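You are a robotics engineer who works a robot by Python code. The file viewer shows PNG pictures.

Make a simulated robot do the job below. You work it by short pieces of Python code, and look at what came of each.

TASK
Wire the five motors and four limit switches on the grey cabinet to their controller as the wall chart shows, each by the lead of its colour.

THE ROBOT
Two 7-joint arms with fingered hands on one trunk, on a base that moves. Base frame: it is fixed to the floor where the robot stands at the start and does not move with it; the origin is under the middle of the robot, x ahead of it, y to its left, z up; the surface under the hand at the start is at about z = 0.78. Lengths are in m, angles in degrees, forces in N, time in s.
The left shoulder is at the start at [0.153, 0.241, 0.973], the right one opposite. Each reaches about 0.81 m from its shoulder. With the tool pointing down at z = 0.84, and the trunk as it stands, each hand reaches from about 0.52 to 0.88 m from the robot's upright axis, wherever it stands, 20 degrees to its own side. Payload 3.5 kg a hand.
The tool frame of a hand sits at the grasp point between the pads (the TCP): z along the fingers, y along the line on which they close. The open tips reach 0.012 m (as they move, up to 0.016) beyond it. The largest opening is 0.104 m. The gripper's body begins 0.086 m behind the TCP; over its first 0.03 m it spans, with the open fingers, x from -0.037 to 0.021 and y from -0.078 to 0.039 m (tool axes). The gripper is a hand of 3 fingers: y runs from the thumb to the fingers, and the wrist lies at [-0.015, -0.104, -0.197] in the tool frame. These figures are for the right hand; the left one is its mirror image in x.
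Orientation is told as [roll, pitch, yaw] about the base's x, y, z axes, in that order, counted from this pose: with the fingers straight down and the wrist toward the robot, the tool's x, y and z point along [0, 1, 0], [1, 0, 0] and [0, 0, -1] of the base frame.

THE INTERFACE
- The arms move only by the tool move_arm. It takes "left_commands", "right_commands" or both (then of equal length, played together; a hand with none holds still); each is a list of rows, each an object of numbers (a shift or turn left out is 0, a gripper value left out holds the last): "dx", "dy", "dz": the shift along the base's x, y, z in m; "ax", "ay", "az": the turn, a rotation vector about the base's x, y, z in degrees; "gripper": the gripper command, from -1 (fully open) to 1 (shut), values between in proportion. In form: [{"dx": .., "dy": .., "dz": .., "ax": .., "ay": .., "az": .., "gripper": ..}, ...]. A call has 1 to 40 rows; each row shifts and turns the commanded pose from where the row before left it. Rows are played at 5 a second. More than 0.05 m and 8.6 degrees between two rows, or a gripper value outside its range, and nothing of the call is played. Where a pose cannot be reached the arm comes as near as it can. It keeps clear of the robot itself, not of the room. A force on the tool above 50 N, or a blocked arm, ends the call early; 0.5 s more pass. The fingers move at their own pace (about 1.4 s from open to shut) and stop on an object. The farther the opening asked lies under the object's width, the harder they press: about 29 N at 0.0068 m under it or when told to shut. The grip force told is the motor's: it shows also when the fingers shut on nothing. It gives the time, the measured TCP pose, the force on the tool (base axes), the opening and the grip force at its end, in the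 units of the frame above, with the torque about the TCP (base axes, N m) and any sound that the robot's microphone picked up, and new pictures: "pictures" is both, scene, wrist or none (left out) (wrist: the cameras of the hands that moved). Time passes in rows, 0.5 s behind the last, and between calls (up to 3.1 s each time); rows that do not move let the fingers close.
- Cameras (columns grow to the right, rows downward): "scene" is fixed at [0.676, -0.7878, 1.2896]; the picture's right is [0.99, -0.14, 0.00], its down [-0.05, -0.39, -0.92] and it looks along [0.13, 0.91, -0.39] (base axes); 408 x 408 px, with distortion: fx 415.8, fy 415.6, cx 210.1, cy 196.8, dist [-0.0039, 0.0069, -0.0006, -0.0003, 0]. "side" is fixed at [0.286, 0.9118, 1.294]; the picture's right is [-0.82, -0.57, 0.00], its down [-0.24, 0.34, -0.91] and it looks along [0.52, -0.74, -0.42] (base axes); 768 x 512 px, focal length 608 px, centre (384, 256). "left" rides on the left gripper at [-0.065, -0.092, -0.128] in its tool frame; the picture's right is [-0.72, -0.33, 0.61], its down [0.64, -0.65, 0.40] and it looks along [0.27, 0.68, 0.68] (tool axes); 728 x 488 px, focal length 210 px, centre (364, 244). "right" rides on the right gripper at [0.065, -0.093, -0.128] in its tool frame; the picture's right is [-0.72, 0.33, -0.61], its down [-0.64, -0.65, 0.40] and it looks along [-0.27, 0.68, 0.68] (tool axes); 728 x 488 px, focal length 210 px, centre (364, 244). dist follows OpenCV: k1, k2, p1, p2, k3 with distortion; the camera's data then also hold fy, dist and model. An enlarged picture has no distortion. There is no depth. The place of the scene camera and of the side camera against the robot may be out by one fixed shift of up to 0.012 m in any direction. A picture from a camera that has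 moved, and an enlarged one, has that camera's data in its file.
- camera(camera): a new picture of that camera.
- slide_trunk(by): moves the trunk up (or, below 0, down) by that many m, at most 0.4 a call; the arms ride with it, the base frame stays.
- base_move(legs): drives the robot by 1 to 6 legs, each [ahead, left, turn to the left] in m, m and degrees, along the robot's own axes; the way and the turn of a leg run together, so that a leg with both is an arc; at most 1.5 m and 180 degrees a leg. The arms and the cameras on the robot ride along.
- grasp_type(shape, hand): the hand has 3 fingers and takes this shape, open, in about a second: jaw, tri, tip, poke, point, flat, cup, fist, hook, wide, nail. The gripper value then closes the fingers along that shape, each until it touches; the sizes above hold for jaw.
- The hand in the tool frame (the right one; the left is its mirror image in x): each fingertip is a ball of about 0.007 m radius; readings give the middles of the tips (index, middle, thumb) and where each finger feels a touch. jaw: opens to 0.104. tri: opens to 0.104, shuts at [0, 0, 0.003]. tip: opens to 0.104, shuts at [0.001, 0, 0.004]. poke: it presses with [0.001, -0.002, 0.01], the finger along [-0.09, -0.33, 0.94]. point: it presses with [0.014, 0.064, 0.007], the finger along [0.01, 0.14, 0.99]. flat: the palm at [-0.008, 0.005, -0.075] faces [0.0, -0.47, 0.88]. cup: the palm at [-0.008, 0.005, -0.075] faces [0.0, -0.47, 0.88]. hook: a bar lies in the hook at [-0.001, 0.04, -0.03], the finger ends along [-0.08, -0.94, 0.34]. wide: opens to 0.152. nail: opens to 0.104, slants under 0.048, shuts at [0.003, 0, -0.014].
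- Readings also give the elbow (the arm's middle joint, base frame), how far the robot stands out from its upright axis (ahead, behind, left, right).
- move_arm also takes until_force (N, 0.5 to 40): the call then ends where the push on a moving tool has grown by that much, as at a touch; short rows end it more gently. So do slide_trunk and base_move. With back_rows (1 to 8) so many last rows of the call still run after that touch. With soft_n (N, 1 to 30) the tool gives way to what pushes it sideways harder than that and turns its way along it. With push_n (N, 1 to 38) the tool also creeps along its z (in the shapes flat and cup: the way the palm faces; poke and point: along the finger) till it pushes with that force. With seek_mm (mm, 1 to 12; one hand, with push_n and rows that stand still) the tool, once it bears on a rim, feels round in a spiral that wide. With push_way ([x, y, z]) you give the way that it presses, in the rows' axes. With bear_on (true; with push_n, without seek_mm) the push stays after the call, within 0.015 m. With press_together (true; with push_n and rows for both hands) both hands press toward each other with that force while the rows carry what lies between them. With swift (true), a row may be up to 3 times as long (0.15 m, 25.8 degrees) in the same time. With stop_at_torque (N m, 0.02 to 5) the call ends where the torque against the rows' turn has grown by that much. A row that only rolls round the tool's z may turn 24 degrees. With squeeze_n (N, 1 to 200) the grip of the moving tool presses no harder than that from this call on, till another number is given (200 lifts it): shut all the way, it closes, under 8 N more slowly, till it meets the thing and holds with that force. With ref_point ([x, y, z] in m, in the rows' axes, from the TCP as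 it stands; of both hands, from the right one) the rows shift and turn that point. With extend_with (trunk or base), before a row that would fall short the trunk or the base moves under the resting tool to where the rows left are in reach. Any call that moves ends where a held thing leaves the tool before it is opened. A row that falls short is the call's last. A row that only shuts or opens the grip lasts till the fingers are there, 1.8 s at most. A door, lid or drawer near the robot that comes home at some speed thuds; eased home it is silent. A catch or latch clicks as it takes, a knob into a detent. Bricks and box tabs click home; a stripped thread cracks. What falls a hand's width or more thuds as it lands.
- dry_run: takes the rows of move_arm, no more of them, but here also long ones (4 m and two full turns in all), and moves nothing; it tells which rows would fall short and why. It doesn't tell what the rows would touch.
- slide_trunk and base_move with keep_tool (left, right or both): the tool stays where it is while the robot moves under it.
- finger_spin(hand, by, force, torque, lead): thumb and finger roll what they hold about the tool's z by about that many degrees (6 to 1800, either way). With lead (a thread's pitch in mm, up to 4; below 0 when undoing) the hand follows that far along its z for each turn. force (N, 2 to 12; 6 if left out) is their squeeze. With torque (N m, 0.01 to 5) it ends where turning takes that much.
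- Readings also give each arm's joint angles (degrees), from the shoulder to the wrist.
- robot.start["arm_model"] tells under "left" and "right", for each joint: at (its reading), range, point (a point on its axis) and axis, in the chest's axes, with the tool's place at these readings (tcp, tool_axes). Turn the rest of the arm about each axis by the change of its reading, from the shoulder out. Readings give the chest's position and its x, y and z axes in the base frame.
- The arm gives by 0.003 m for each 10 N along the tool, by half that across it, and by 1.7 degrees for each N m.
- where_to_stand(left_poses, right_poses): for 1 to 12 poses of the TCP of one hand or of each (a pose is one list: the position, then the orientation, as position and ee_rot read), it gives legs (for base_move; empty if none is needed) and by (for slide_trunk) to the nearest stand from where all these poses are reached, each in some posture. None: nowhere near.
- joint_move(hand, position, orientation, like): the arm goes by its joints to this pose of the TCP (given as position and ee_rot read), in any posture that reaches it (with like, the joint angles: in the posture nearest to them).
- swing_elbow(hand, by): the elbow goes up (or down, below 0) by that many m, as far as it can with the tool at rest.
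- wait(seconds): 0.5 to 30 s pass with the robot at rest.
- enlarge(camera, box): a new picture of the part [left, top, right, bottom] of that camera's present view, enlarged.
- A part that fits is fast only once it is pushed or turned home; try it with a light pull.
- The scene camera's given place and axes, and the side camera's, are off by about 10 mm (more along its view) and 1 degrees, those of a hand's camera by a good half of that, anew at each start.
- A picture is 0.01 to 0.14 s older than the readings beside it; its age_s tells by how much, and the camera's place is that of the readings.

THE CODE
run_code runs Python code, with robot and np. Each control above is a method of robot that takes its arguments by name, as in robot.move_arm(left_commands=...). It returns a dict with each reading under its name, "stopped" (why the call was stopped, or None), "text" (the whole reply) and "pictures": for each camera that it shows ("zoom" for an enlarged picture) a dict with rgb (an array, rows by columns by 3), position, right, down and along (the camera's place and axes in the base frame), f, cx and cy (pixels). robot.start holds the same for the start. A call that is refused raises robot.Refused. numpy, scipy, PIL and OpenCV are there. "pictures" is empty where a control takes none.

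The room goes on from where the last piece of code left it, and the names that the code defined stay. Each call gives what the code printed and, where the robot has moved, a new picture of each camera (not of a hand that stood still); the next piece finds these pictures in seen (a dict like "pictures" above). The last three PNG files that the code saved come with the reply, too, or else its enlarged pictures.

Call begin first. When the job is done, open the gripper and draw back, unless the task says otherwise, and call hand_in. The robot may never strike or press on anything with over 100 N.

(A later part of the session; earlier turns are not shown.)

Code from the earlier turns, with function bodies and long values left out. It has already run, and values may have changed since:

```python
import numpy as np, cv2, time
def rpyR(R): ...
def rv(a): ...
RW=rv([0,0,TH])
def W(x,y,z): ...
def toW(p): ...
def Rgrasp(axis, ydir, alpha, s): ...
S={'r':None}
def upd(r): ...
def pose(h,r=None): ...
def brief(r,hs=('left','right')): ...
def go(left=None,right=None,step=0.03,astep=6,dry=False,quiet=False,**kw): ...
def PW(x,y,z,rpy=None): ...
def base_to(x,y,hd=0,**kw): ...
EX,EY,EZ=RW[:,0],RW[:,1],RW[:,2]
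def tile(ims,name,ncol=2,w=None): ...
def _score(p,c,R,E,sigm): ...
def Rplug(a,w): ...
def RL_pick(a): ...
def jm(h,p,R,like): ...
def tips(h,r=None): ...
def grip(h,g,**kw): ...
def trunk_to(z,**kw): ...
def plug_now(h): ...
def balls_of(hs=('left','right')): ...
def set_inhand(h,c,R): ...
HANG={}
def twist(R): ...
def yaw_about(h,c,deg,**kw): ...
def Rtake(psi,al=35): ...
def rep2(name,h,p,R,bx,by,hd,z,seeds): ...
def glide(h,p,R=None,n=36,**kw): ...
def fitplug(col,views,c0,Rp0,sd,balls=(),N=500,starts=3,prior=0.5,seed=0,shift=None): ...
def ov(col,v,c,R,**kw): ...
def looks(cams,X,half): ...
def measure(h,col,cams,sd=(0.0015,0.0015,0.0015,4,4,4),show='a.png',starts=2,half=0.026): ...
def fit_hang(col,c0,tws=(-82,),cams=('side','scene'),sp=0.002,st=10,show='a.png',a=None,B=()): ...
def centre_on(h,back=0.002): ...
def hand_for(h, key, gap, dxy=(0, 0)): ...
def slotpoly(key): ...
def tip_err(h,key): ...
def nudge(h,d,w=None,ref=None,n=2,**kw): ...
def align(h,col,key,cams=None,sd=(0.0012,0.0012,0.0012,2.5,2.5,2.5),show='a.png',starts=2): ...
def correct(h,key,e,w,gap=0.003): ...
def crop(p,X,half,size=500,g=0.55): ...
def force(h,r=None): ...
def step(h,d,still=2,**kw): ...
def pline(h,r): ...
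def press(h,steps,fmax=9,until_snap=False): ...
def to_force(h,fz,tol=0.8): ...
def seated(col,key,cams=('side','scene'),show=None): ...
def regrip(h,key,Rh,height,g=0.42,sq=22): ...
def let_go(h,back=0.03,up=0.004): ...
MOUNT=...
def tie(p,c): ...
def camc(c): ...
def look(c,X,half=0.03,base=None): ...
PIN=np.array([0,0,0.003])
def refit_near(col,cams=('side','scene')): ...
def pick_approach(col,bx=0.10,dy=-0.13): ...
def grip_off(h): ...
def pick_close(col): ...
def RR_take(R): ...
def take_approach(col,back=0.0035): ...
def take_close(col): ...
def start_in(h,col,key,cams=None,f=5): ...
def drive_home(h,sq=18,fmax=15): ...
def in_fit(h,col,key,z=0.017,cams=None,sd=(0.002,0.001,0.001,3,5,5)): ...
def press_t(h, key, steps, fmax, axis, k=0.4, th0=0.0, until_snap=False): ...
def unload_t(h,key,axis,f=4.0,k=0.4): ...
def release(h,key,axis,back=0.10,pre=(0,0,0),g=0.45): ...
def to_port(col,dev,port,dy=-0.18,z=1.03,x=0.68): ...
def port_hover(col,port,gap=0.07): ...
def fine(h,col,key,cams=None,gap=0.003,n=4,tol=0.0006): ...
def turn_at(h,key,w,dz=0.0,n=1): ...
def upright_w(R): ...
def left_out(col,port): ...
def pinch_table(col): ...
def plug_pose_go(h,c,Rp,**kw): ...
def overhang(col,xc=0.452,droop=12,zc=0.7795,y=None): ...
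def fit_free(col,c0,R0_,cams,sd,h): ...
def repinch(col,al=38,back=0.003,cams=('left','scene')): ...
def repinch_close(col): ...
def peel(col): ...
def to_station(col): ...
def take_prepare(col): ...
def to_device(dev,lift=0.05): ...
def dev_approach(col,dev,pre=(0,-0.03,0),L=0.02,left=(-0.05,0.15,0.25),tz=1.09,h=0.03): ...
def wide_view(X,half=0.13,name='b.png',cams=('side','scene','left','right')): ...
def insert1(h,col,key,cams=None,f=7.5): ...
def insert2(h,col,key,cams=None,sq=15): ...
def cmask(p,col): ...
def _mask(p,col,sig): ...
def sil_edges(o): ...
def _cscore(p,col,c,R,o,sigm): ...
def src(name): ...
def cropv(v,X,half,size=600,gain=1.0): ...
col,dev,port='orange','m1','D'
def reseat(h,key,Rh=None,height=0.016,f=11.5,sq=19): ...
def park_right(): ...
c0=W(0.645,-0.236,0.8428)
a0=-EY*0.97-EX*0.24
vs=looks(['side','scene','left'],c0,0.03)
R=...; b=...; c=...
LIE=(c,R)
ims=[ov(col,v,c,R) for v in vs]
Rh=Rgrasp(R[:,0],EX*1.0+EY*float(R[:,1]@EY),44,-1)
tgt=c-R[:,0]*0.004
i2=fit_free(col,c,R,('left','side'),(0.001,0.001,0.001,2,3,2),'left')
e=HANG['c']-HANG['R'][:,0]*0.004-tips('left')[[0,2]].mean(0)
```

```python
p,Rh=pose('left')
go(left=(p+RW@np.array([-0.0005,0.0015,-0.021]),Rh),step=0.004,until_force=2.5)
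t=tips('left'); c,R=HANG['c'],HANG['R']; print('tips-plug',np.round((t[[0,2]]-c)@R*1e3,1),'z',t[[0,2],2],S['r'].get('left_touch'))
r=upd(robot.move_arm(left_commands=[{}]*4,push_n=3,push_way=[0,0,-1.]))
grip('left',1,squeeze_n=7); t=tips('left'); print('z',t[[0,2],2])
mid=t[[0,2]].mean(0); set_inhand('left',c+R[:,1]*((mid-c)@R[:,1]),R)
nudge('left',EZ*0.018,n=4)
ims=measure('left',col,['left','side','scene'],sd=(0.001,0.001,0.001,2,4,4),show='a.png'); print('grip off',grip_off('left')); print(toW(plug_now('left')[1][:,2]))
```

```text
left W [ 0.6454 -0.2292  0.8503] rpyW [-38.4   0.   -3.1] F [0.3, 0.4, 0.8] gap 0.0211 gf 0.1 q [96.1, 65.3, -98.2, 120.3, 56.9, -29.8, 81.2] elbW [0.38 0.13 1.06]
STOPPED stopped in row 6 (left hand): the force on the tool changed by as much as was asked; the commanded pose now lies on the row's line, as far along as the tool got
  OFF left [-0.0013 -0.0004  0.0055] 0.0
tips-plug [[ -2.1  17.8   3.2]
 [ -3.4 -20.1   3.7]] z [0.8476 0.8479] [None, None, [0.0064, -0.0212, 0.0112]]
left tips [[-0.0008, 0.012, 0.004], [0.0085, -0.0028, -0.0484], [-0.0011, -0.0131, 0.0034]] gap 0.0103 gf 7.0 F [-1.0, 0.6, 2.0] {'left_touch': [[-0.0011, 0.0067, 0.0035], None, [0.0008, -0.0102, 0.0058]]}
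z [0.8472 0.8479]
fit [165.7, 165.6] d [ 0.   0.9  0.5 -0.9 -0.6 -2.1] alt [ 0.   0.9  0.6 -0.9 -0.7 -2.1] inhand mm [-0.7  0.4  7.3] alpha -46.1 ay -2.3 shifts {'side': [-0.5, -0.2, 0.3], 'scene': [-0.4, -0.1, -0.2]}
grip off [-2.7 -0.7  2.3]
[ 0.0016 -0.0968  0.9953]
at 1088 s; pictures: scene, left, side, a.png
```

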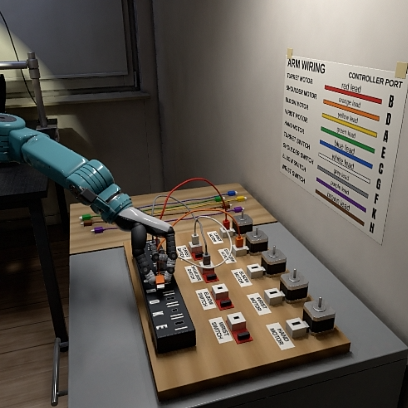

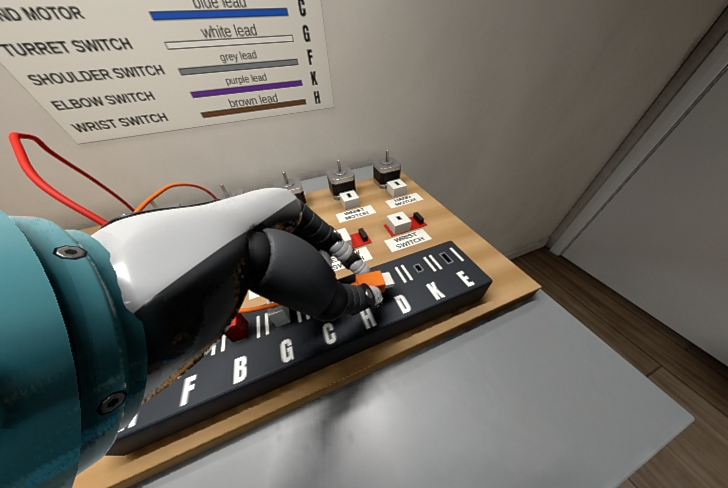

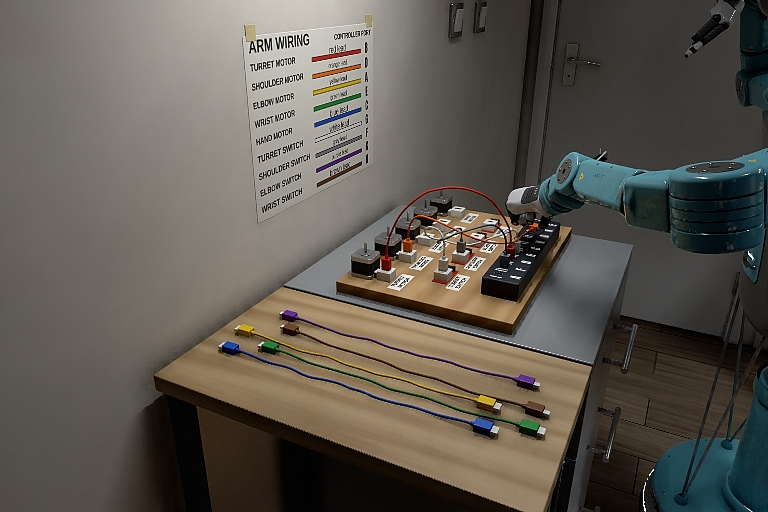

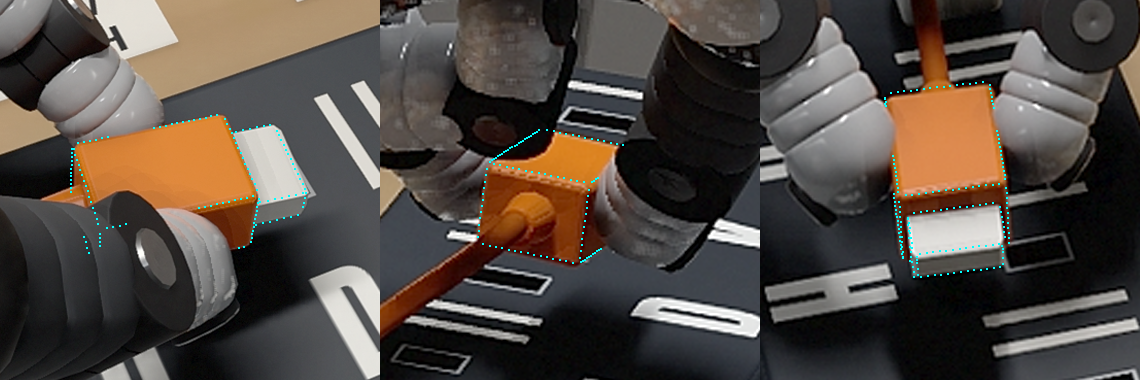

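```python
cS=seen['side']
for u,v in [(482,277),(521,285),(560,222),(527,219)]:
    d=np.array(cS['along'])+np.array(cS['right'])*(u-cS['cx'])/cS['f']+np.array(cS['down'])*(v-cS['cy'])/cS['f']; P0=np.array(cS['position']); print(np.round(toW(P0+d*(0.837-P0[2])/d[2]),3))
def Rp_yd(yaw,droop):
    a=rv([0,0,yaw])@(-EY*np.cos(np.radians(droop))-EZ*np.sin(np.radians(droop))); w=rv([0,0,yaw])@EX
    return Rplug(a,w*np.sign(plug_now('left')[1][:,1]@(EX-EY)))
plug_pose_go('left',W(0.65,-0.255,0.925),Rp_yd(-20,15),step=0.008,astep=3,until_force=2.5)
plug_pose_go('left',W(0.62,-0.26,0.90),Rp_yd(-65,12),step=0.008,astep=4,until_force=2.5)
wide_view(W(0.69,-0.21,0.90),0.12,cams=('side','scene','left'))
```

```text
[ 0.676 -0.027  0.837]
[ 0.61  -0.027  0.837]
[ 0.611 -0.338  0.837]
[ 0.676 -0.325  0.837]
left W [ 0.6502 -0.2511  0.9324] rpyW [-29.  -1. -18.] F [0.2, 0.1, 0.3] gap 0.0101 gf 2.9 q [112.0, 58.9, -96.4, 115.8, 86.7, -42.4, 51.5] elbW [0.4 0.1 1.1]
left W [ 0.6231 -0.2568  0.9039] rpyW [-32.2  -1.  -62.8] F [-0.9, 0.1, 0.5] gap 0.0101 gf 3.5 q [97.6, 46.2, -84.2, 88.4, 128.0, -65.7, -19.2] elbW [0.45 0.06 1.06]
at 1094 s; pictures: scene, left, side, b.png
```

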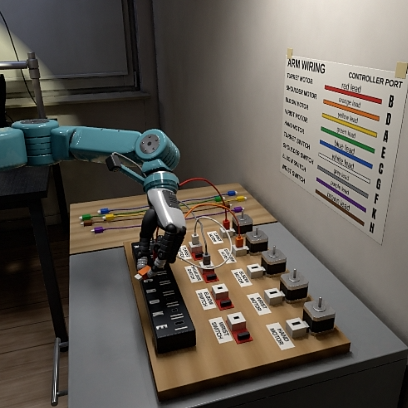

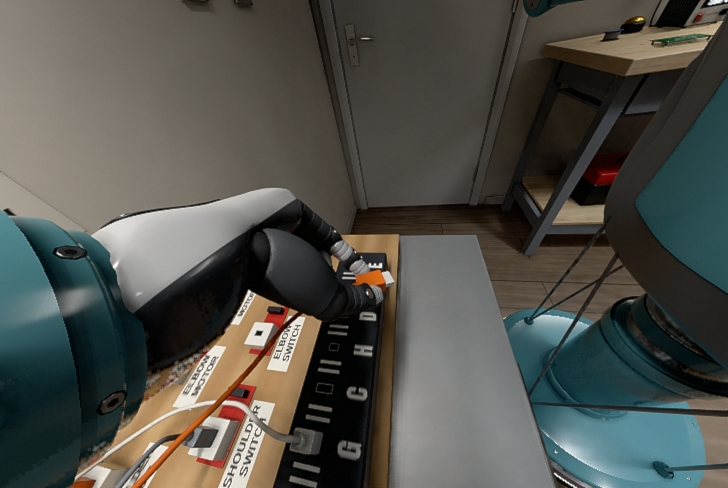

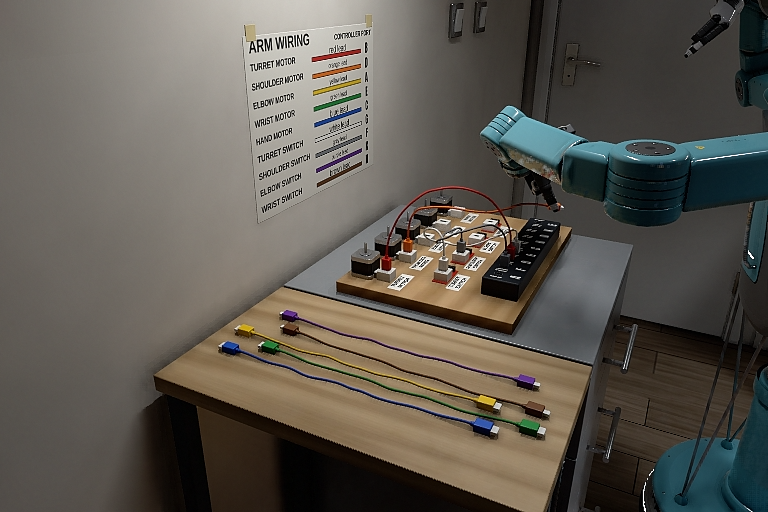

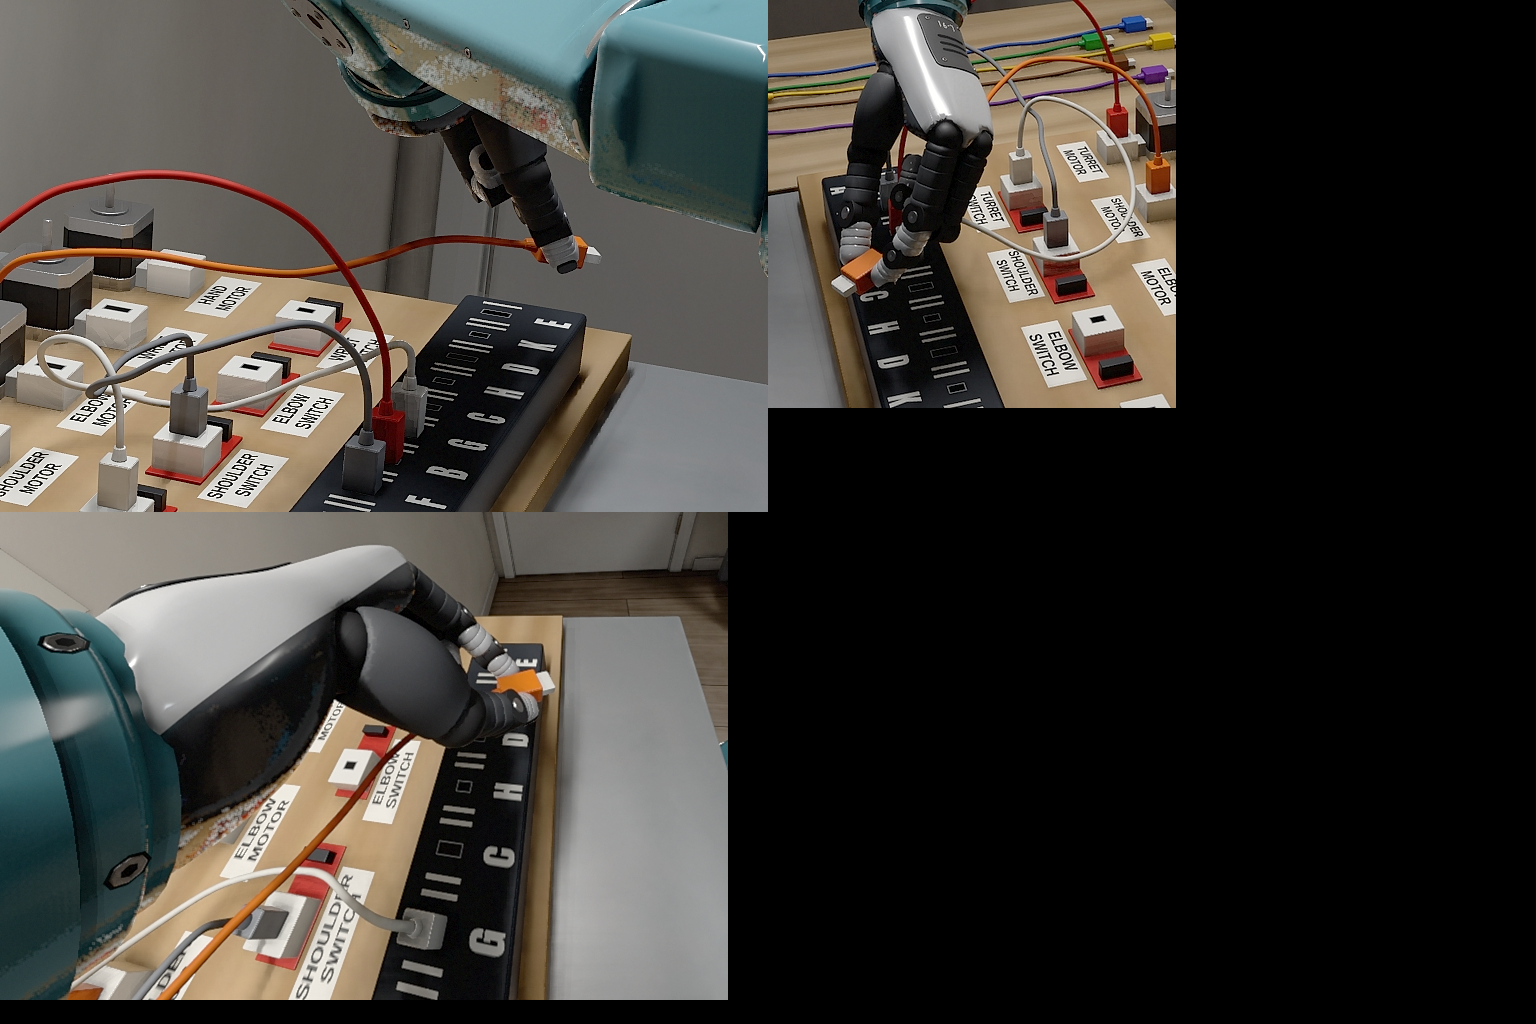

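```python
plug_pose_go('left',W(0.588,-0.247,0.86),Rp_yd(-72,14),step=0.008,astep=4,until_force=2.5,quiet=True)
plug_pose_go('left',W(0.587,-0.245,0.836),Rp_yd(-72,18),step=0.005,astep=4,until_force=2.5)
upd(robot.wait(seconds=2))
grip('left',0.3); step('left',np.zeros(3),4)
c,R=plug_now('left')
ims=fit_free(col,c,R,('left','scene','side'),(0.004,0.004,0.004,8,10,8),'left'); tile(ims,'a.png',3)
wide_view(W(0.61,-0.24,0.85),0.06,cams=('side','scene','left'))
```

```text
left W [ 0.5916 -0.2424  0.8433] rpyW [-26.   -1.4 -69.8] F [0.2, 0.5, -0.8] gap 0.0101 gf 3.3 q [92.7, 50.4, -87.0, 96.3, 122.5, -60.9, -27.6] elbW [0.43 0.07 1.04]
left tips [[-0.0017, 0.0257, 0.0044], [0.0091, -0.0041, -0.048], [0.0001, -0.0253, 0.0028]] gap 0.0334 gf 0.0 F [0.1, 0.2, 0.6] {}
free [ 0.5934 -0.2395  0.8402] axis [-0.8   0.02 -0.6 ] w [ 0.05 -0.99 -0.1 ] [14, 13] {'scene': [0.0, 0.0, 0.0], 'side': [0.0, -0.0, 0.0]}
at 1103 s; pictures: scene, left, side, a.png, b.png
```

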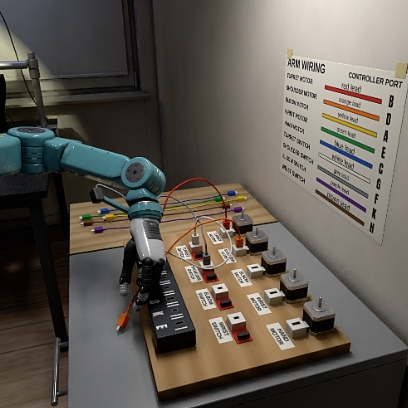

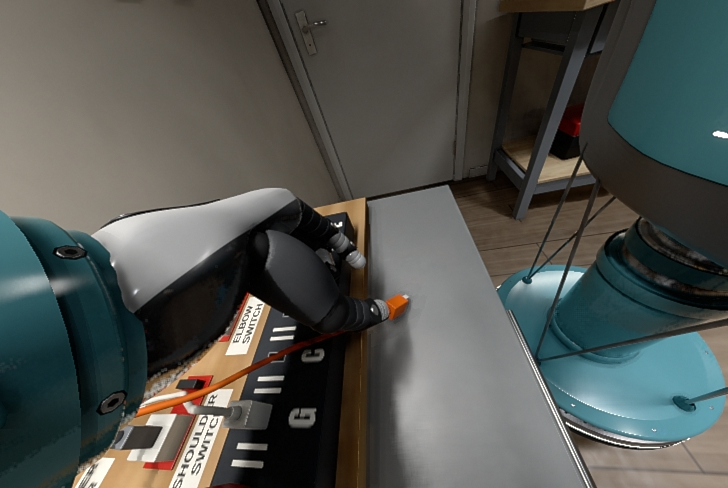

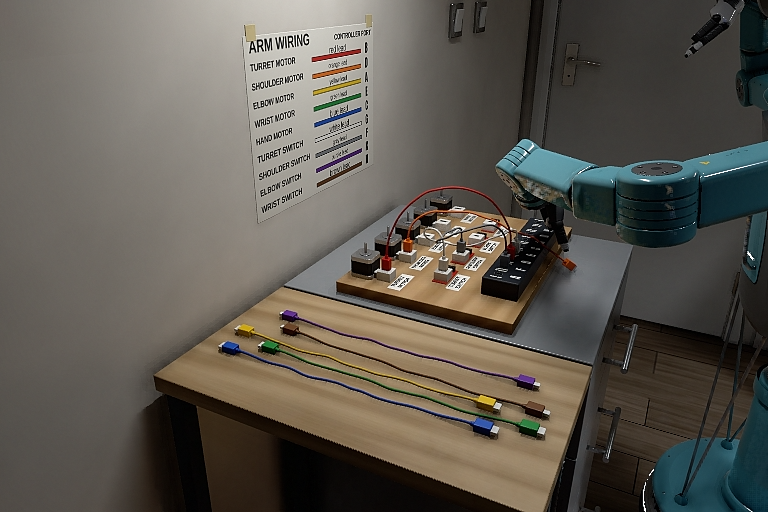

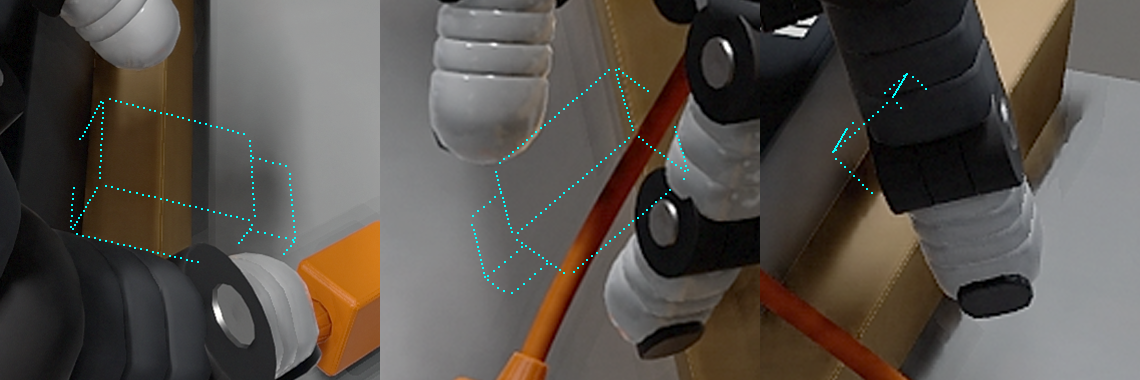

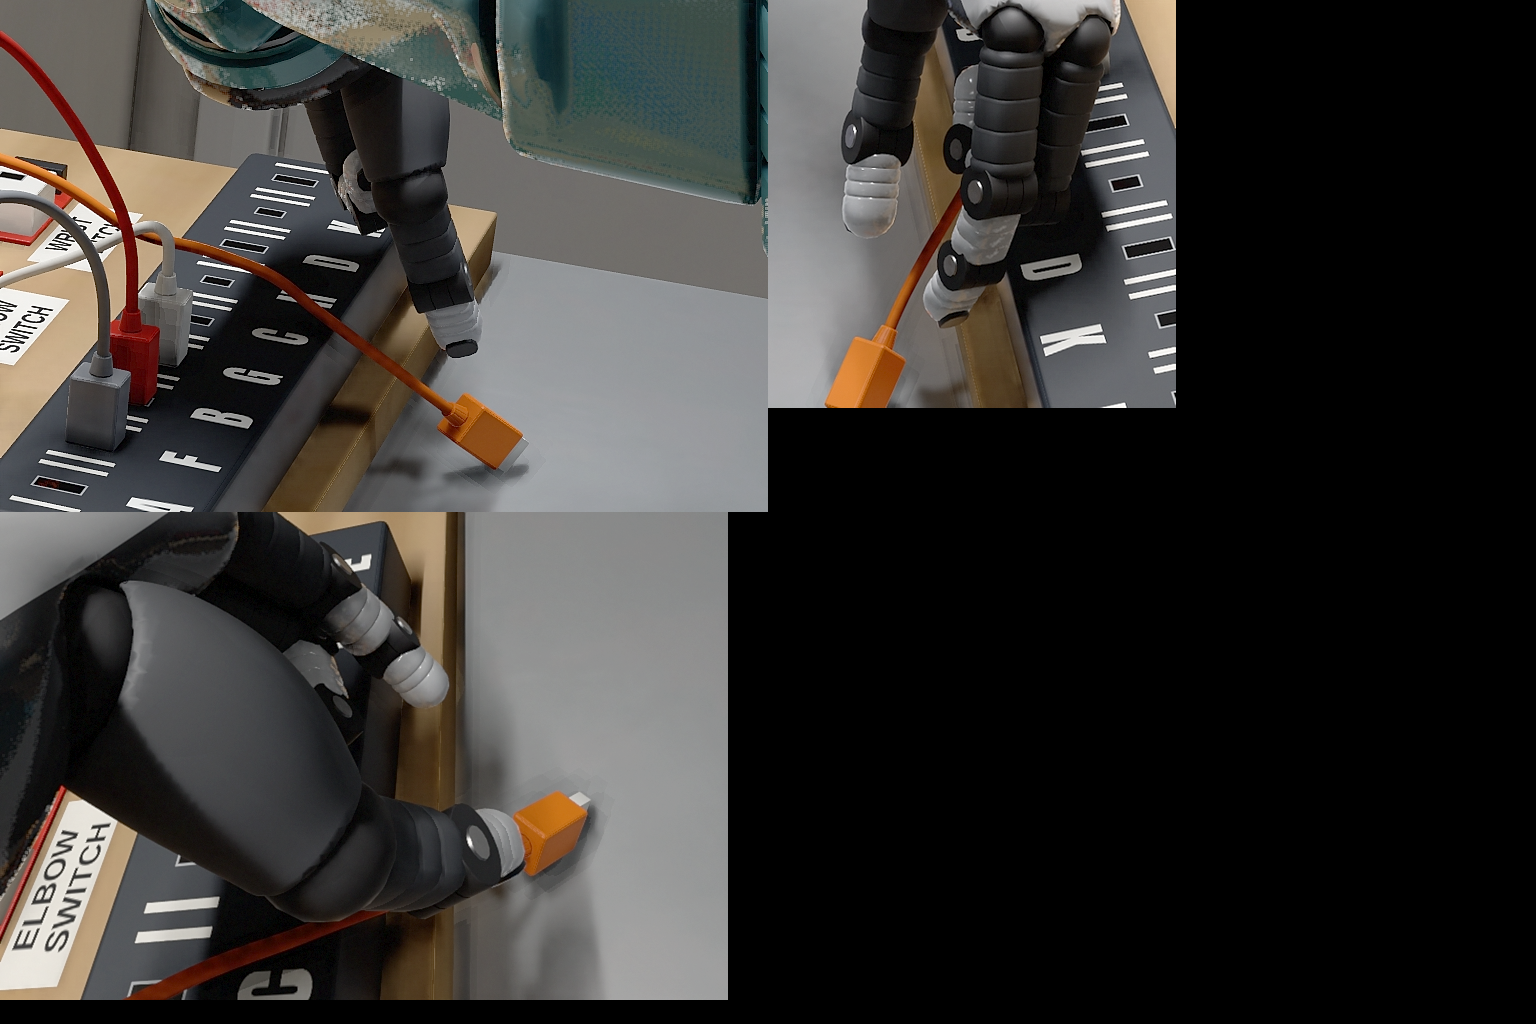

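```python
def tri(obs):
    A=np.zeros((3,3));b=np.zeros(3)
    for cam,(u,v) in obs:
        d=np.array(cam['along'])+np.array(cam['right'])*(u-cam['cx'])/cam['f']+np.array(cam['down'])*(v-cam['cy'])/cam['f']; d/=np.linalg.norm(d)
        M=np.eye(3)-np.outer(d,d); A+=M; b+=M@np.array(cam['position'])
    return np.linalg.solve(A,b)
c0=tri([(seen['side'],(570,264.5)),(seen['scene'],(123,320)),(seen['left'],(396,306))]); print(toW(c0))
nudge('left',EZ*0.03,n=3)
vs=looks(['side','scene','left'],c0,0.035)
a0=-EX*0.66-EY*0.5-EZ*0.55; a0/=np.linalg.norm(a0); res=[]
for tw in (0,45,90,135):
    c,R,b=fitplug(col,vs,c0,Rplug(a0,rv(a0*tw)@np.cross(EZ,a0)),[0.006,0.006,0.006,15,10,10],starts=1,prior=0.1,shift=[0.001 if v['cam'] in MOUNT else 0.0002 for v in vs])
    res.append((b[0][0],c,R)); print(round(b[0][0]),np.round(toW(c),4),np.round(toW(R[:,0]),2),np.round(toW(R[:,1]),2))
_,c,R=max(res,key=lambda r:r[0])
c,R,b=fitplug(col,vs,c,R,[0.001,0.001,0.001,4,3,3],starts=1,prior=0.1,shift=[0.001 if v['cam'] in MOUNT else 0.0002 for v in vs]); LIE=(c,R)
print(round(b[0][0]),toW(c),[np.round(toW(R[:,i]),2) for i in range(3)])
tile([ov(col,v,c,R) for v in vs],'a.png',3)
```

```text
[ 0.5718 -0.2527  0.7862]
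133 [ 0.5741 -0.2424  0.7957] [-0.55 -0.6  -0.59] [ 0.59 -0.77  0.24]
212 [ 0.5737 -0.2424  0.7954] [-0.54 -0.59 -0.59] [-0.44 -0.4   0.8 ]
213 [ 0.5737 -0.2424  0.7954] [-0.54 -0.59 -0.59] [-0.44 -0.4   0.8 ]
124 [ 0.5735 -0.2421  0.7954] [-0.55 -0.57 -0.61] [-0.8   0.58  0.17]
214 [ 0.5737 -0.2424  0.7954] [array([-0.54, -0.59, -0.59]), array([-0.44, -0.4 ,  0.8 ]), array([-0.71,  0.7 , -0.04])]
at 1104 s; pictures: scene, left, side, a.png
```

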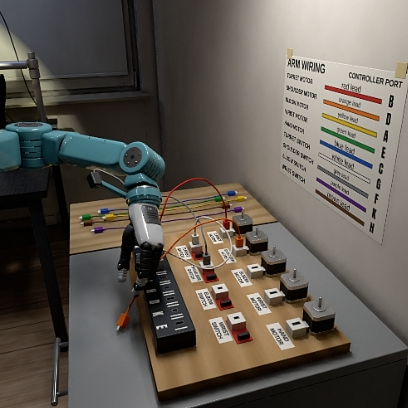

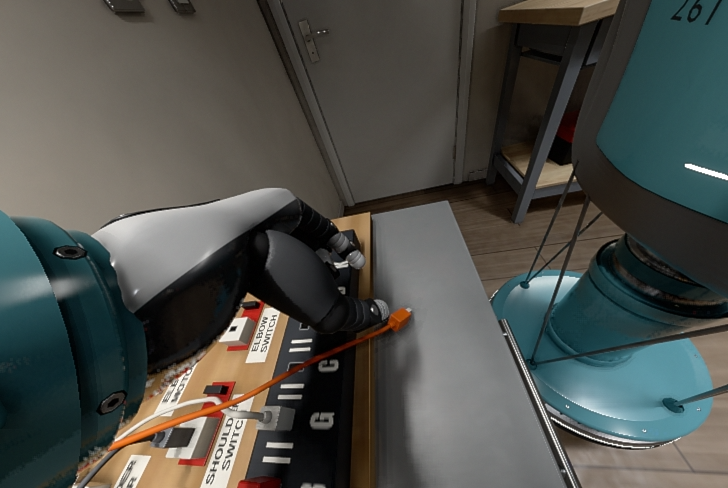

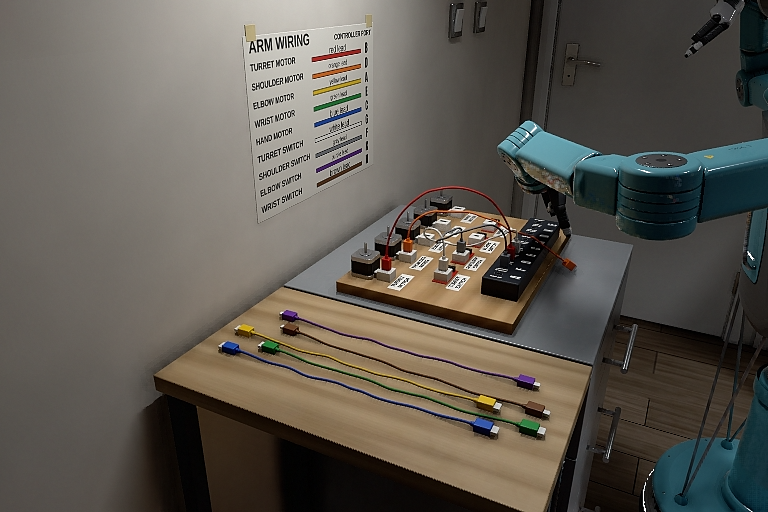

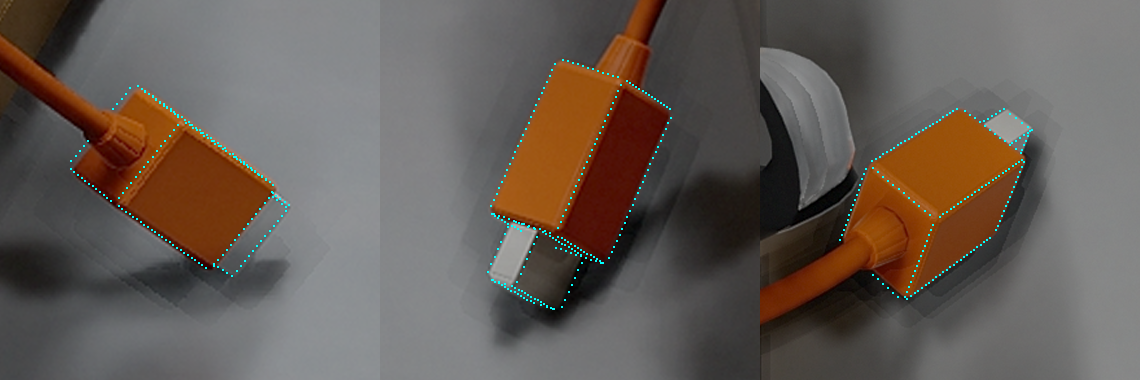

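```python
c,R=LIE; t=R[:,2]*np.sign(R[:,2]@(EX-EY))
Rh=Rgrasp(R[:,0],t,72,-1); print(rpyR(RW.T@Rh))
for u,v in [(516,319),(571,229)]:
    d=np.array(cS['along'])+np.array(cS['right'])*(u-cS['cx'])/cS['f']+np.array(cS['down'])*(v-cS['cy'])/cS['f']; P0=np.array(cS['position']); print(np.round(toW(P0+d*(0.80-P0[2])/d[2]),3))
tgt=c-R[:,0]*0.001
grip('left',0.62,squeeze_n=6)
r=go(left=(tgt-Rh@PIN+EZ*0.06,Rh),dry=True)
go(left=(tgt-Rh@PIN+EZ*0.06,Rh),step=0.01,astep=4,until_force=3)
go(left=(tgt-Rh@PIN+EZ*0.02,Rh),step=0.008,until_force=2.5)
ims=fit_free(col,c,R,('left','scene','side'),(0.001,0.001,0.001,3,3,3),'left'); tile(ims,'a.png',3)
e=HANG['c']-HANG['R'][:,0]*0.001-tips('left')[[0,2]].mean(0); print(np.round(toW(e)*1e3,1))
```

```text
[ 18.5062  -2.486  -44.4309]
[0.602 0.02  0.8  ]
[ 0.597 -0.404  0.8  ]
left tips [[0.0003, 0.0159, 0.0037], [0.0084, -0.0043, -0.0469], [-0.0002, -0.018, 0.003]] gap 0.0196 gf 0.1 F [-0.2, 0.2, -0.3] {}
every row is in reach
left fingertips at the last pose, as now bent (base frame): [[0.617, -0.164, 0.857], [0.594, -0.158, 0.907], [0.589, -0.144, 0.856]]
left W [ 0.5725 -0.2412  0.8599] rpyW [ 18.5  -2.6 -44.2] F [1.2, -0.4, -0.4] gap 0.0197 gf 0.1 q [103.6, 52.4, -98.1, 142.4, 41.2, -71.4, 49.3] elbW [0.43 0.08 1.08]
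left W [ 0.5732 -0.2437  0.8191] rpyW [ 18.4  -2.6 -44.4] F [1.0, 0.6, -0.2] gap 0.0197 gf 0.0 q [98.2, 51.1, -102.4, 140.2, 31.9, -69.3, 51.6] elbW [0.44 0.07 1.06]
free [ 0.5741 -0.243   0.7957] axis [-0.56 -0.58 -0.59] w [-0.44 -0.4   0.81] [209, 209] {'scene': [-0.4, 0.3, 0.3], 'side': [-0.2, 0.1, -0.4]}
[  1.    0.5 -19.5]
at 1110 s; pictures: scene, left, side, a.png
```

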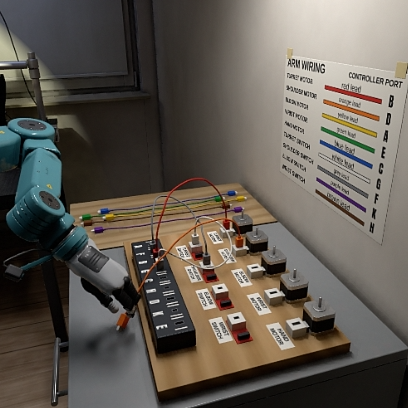

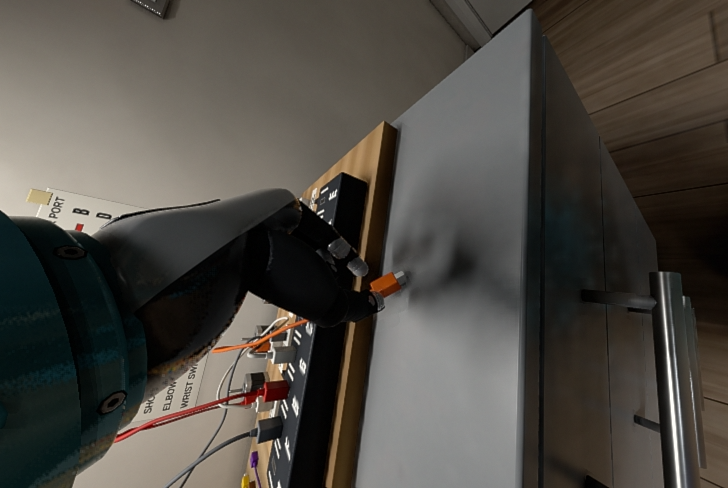

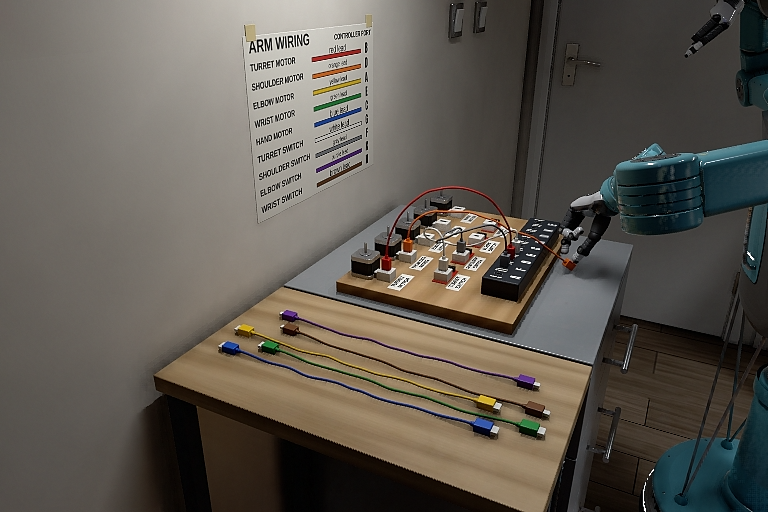

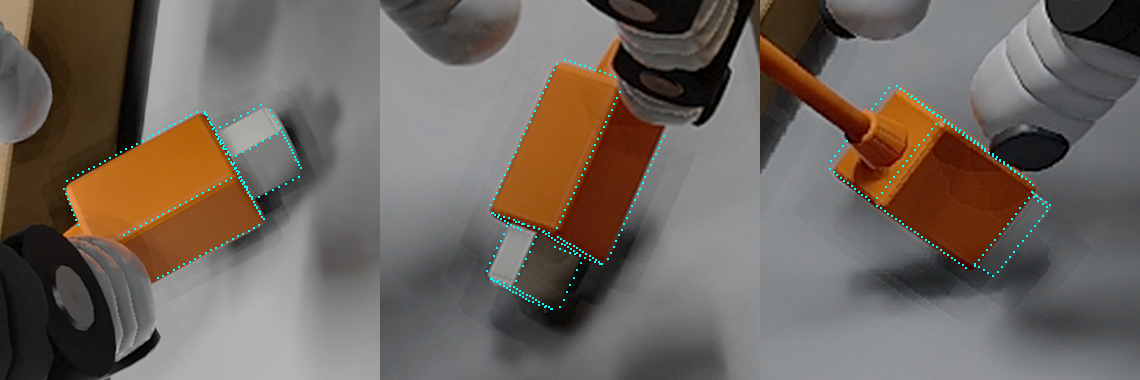

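```python
r=nudge('left',e,n=5,until_force=2.5); print(r['stopped'])
set_inhand('left',HANG['c'],HANG['R'])
grip('left',1,squeeze_n=5); step('left',np.zeros(3)); print(grip_off('left'))
c,R=plug_now('left'); R2=rv([0,0,-27])@R; print(toW(R2[:,0]))
nudge('left',EZ*0.008,n=2)
plug_pose_go('left',W(0.556,-0.222,0.804),R2,step=0.005,astep=3,until_force=2.5)
plug_pose_go('left',W(0.556,-0.222,0.7955),R2,step=0.003,until_force=2)
upd(robot.wait(seconds=3))
grip('left',0.55); step('left',np.zeros(3),4)
c,R=plug_now('left')
ims=fit_free(col,c,R,('left','scene','side'),(0.004,0.004,0.002,12,8,8),'left'); tile(ims,'a.png',3)
```

```text
None
left tips [[-0.0009, 0.0111, 0.0028], [0.008, -0.0045, -0.0516], [0.0001, -0.0119, 0.0021]] gap 0.0121 gf 4.7 F [-0.3, 0.0, -0.5] {'left_touch': [[-0.001, 0.0057, 0.0023], None, [-0.0001, -0.0055, 0.0036]]}
[-1.5  1.3 -0.6]
[-0.7602 -0.2683 -0.5917]
left W [ 0.5558 -0.2212  0.8079] rpyW [ 18.6  -2.3 -71.6] F [0.5, -0.1, -0.6] gap 0.0105 gf 5.1 q [105.2, 64.7, -112.2, 137.7, 46.5, -38.9, 13.6] elbW [0.38 0.12 1.07]
left W [ 0.5578 -0.2235  0.8001] rpyW [ 18.2  -2.7 -71.5] F [0.0, -0.3, -0.8] gap 0.0105 gf 5.4 q [103.6, 64.4, -112.2, 136.9, 44.9, -38.0, 14.3] elbW [0.38 0.12 1.07]
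left tips [[-0.0005, 0.0181, 0.0038], [0.0078, -0.0053, -0.0495], [-0.0001, -0.02, 0.0029]] gap 0.0245 gf 0.1 F [0.2, 0.1, 0.7] {}
free [ 0.557  -0.2239  0.7956] axis [-0.8  -0.28 -0.54] w [-0.53 -0.1   0.84] [136, 136] {'scene': [-0.7, -0.2, -0.3], 'side': [-1.1, 0.5, -1.5]}
at 1123 s; pictures: scene, left, side, a.png
```

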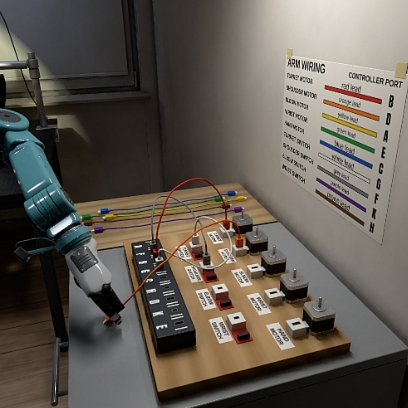

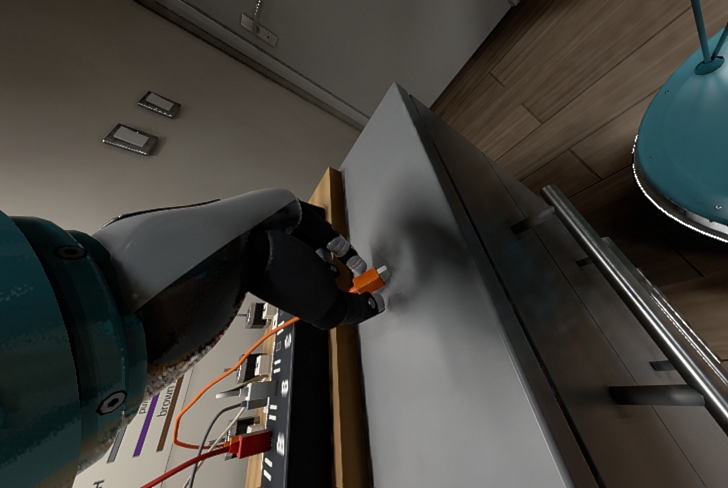

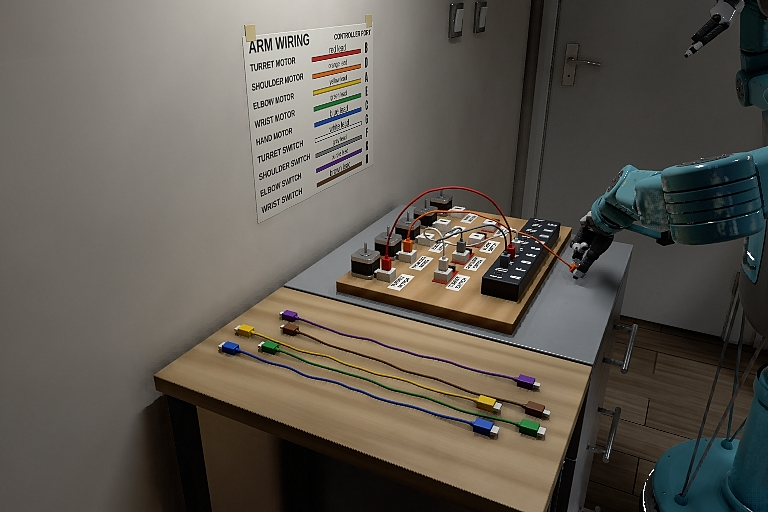

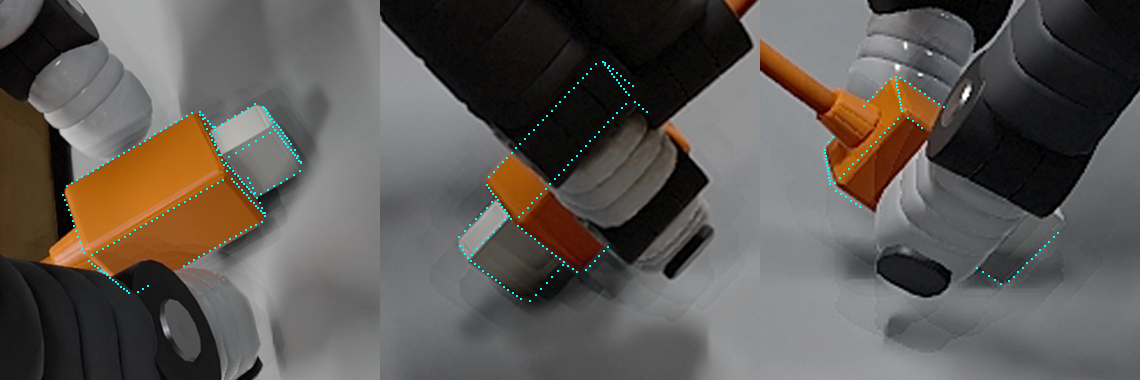

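```python
c,R=HANG['c'],HANG['R']; t=R[:,2]*np.sign(R[:,2]@(EX-EY))
Rh=Rgrasp(R[:,0],t,37,-1); print(rpyR(RW.T@Rh))
r=go(left=PW(0.659,-0.26,0.855,[37,0,-90]),dry=True)
go(left=(c-R[:,0]*0.003-Rh@PIN+EZ*0.002,Rh),step=0.004,astep=4,until_force=2.5)
for it in range(3):
    step('left',np.zeros(3),1)
    ims=fit_free(col,HANG['c'],HANG['R'],('left','scene','side'),(0.0012,0.0012,0.0012,3,3,3),'left')
    e=HANG['c']-HANG['R'][:,0]*0.003-tips('left')[[0,2]].mean(0); el=e@HANG['R']; print('  e (a,w,t) mm',np.round(el*1e3,1))
    if abs(el[0])<0.0015 and abs(el[1])<0.0012 and abs(el[2])<0.002: break
    nudge('left',e*0.75)
set_inhand('left',HANG['c'],HANG['R'])
grip('left',1,squeeze_n=5); step('left',np.zeros(3)); grip('left',1,squeeze_n=9)
nudge('left',EZ*0.02+EX*0.004,n=4)
i2=measure('left',col,['left','scene','side'],show=None,sd=(0.0015,0.0015,0.0015,3,4,4)); print('grip off',grip_off('left'))
tile(ims+i2,'a.png',3)
```

```text
[-20.3172  -4.1144 -73.5394]
every row is in reach
left fingertips at the last pose, as now bent (base frame): [[0.694, -0.179, 0.852], [0.667, -0.159, 0.898], [0.687, -0.14, 0.853]]
left W [ 0.5589 -0.223   0.8016] rpyW [-20.1  -3.7 -73.6] F [1.4, -0.3, 0.4] gap 0.0247 gf 0.1 q [102.6, 56.4, -108.4, 105.3, 128.4, -46.4, -41.7] elbW [0.41 0.09 1.07]
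free [ 0.5566 -0.2233  0.7943] axis [-0.79 -0.28 -0.54] w [-0.52 -0.16  0.84] [157, 157] {'scene': [-0.4, 0.4, 0.5], 'side': [-0.2, -0.0, -0.0]}
  e (a,w,t) mm [ 0.3 -2.5 -0.1]
free [ 0.5576 -0.2244  0.7951] axis [-0.8  -0.27 -0.54] w [-0.51 -0.18  0.84] [152, 152] {'scene': [-1.4, 0.4, 0.5], 'side': [-1.0, 0.3, -1.0]}
  e (a,w,t) mm [ 0.3 -2.4 -0.9]
free [ 0.5573 -0.2237  0.7943] axis [-0.79 -0.28 -0.54] w [-0.52 -0.15  0.84] [169, 169] {'scene': [-1.1, 0.5, 0.7], 'side': [-0.8, -0.0, -0.2]}
  e (a,w,t) mm [ 0.3  0.4 -0.9]
left tips [[-0.0011, 0.0117, 0.0036], [0.0083, -0.0037, -0.0508], [0.0, -0.0123, 0.0025]] gap 0.0097 gf 4.6 F [0.1, -1.4, -0.3] {'left_touch': [[-0.0008, 0.0054, 0.0032], None, [0.0004, -0.0058, 0.0026]]}
left tips [[-0.0011, 0.0117, 0.0036], [0.0092, -0.0017, -0.0575], [0.0001, -0.0111, 0.0031]] gap 0.0078 gf 9.3 F [0.3, 1.4, 0.6] {'left_touch': [[-0.0024, 0.0069, 0.0031], None, [-0.0003, -0.0045, 0.0032]]}
fit [168.8, 168.8] d [ 0.  -0.  -1.4  0.1 -3.6  0.4] alt [ 0.  -0.  -1.3  0.1 -3.6  0.4] inhand mm [-1.9  1.6  5.9] alpha -37.9 ay -3.1 shifts {'scene': [-0.2, 0.7, 1.0], 'side': [0.1, 0.3, -0.6]}
grip off [-2.8  0.4  1.5]
at 1132 s; pictures: scene, left, side, a.png
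```

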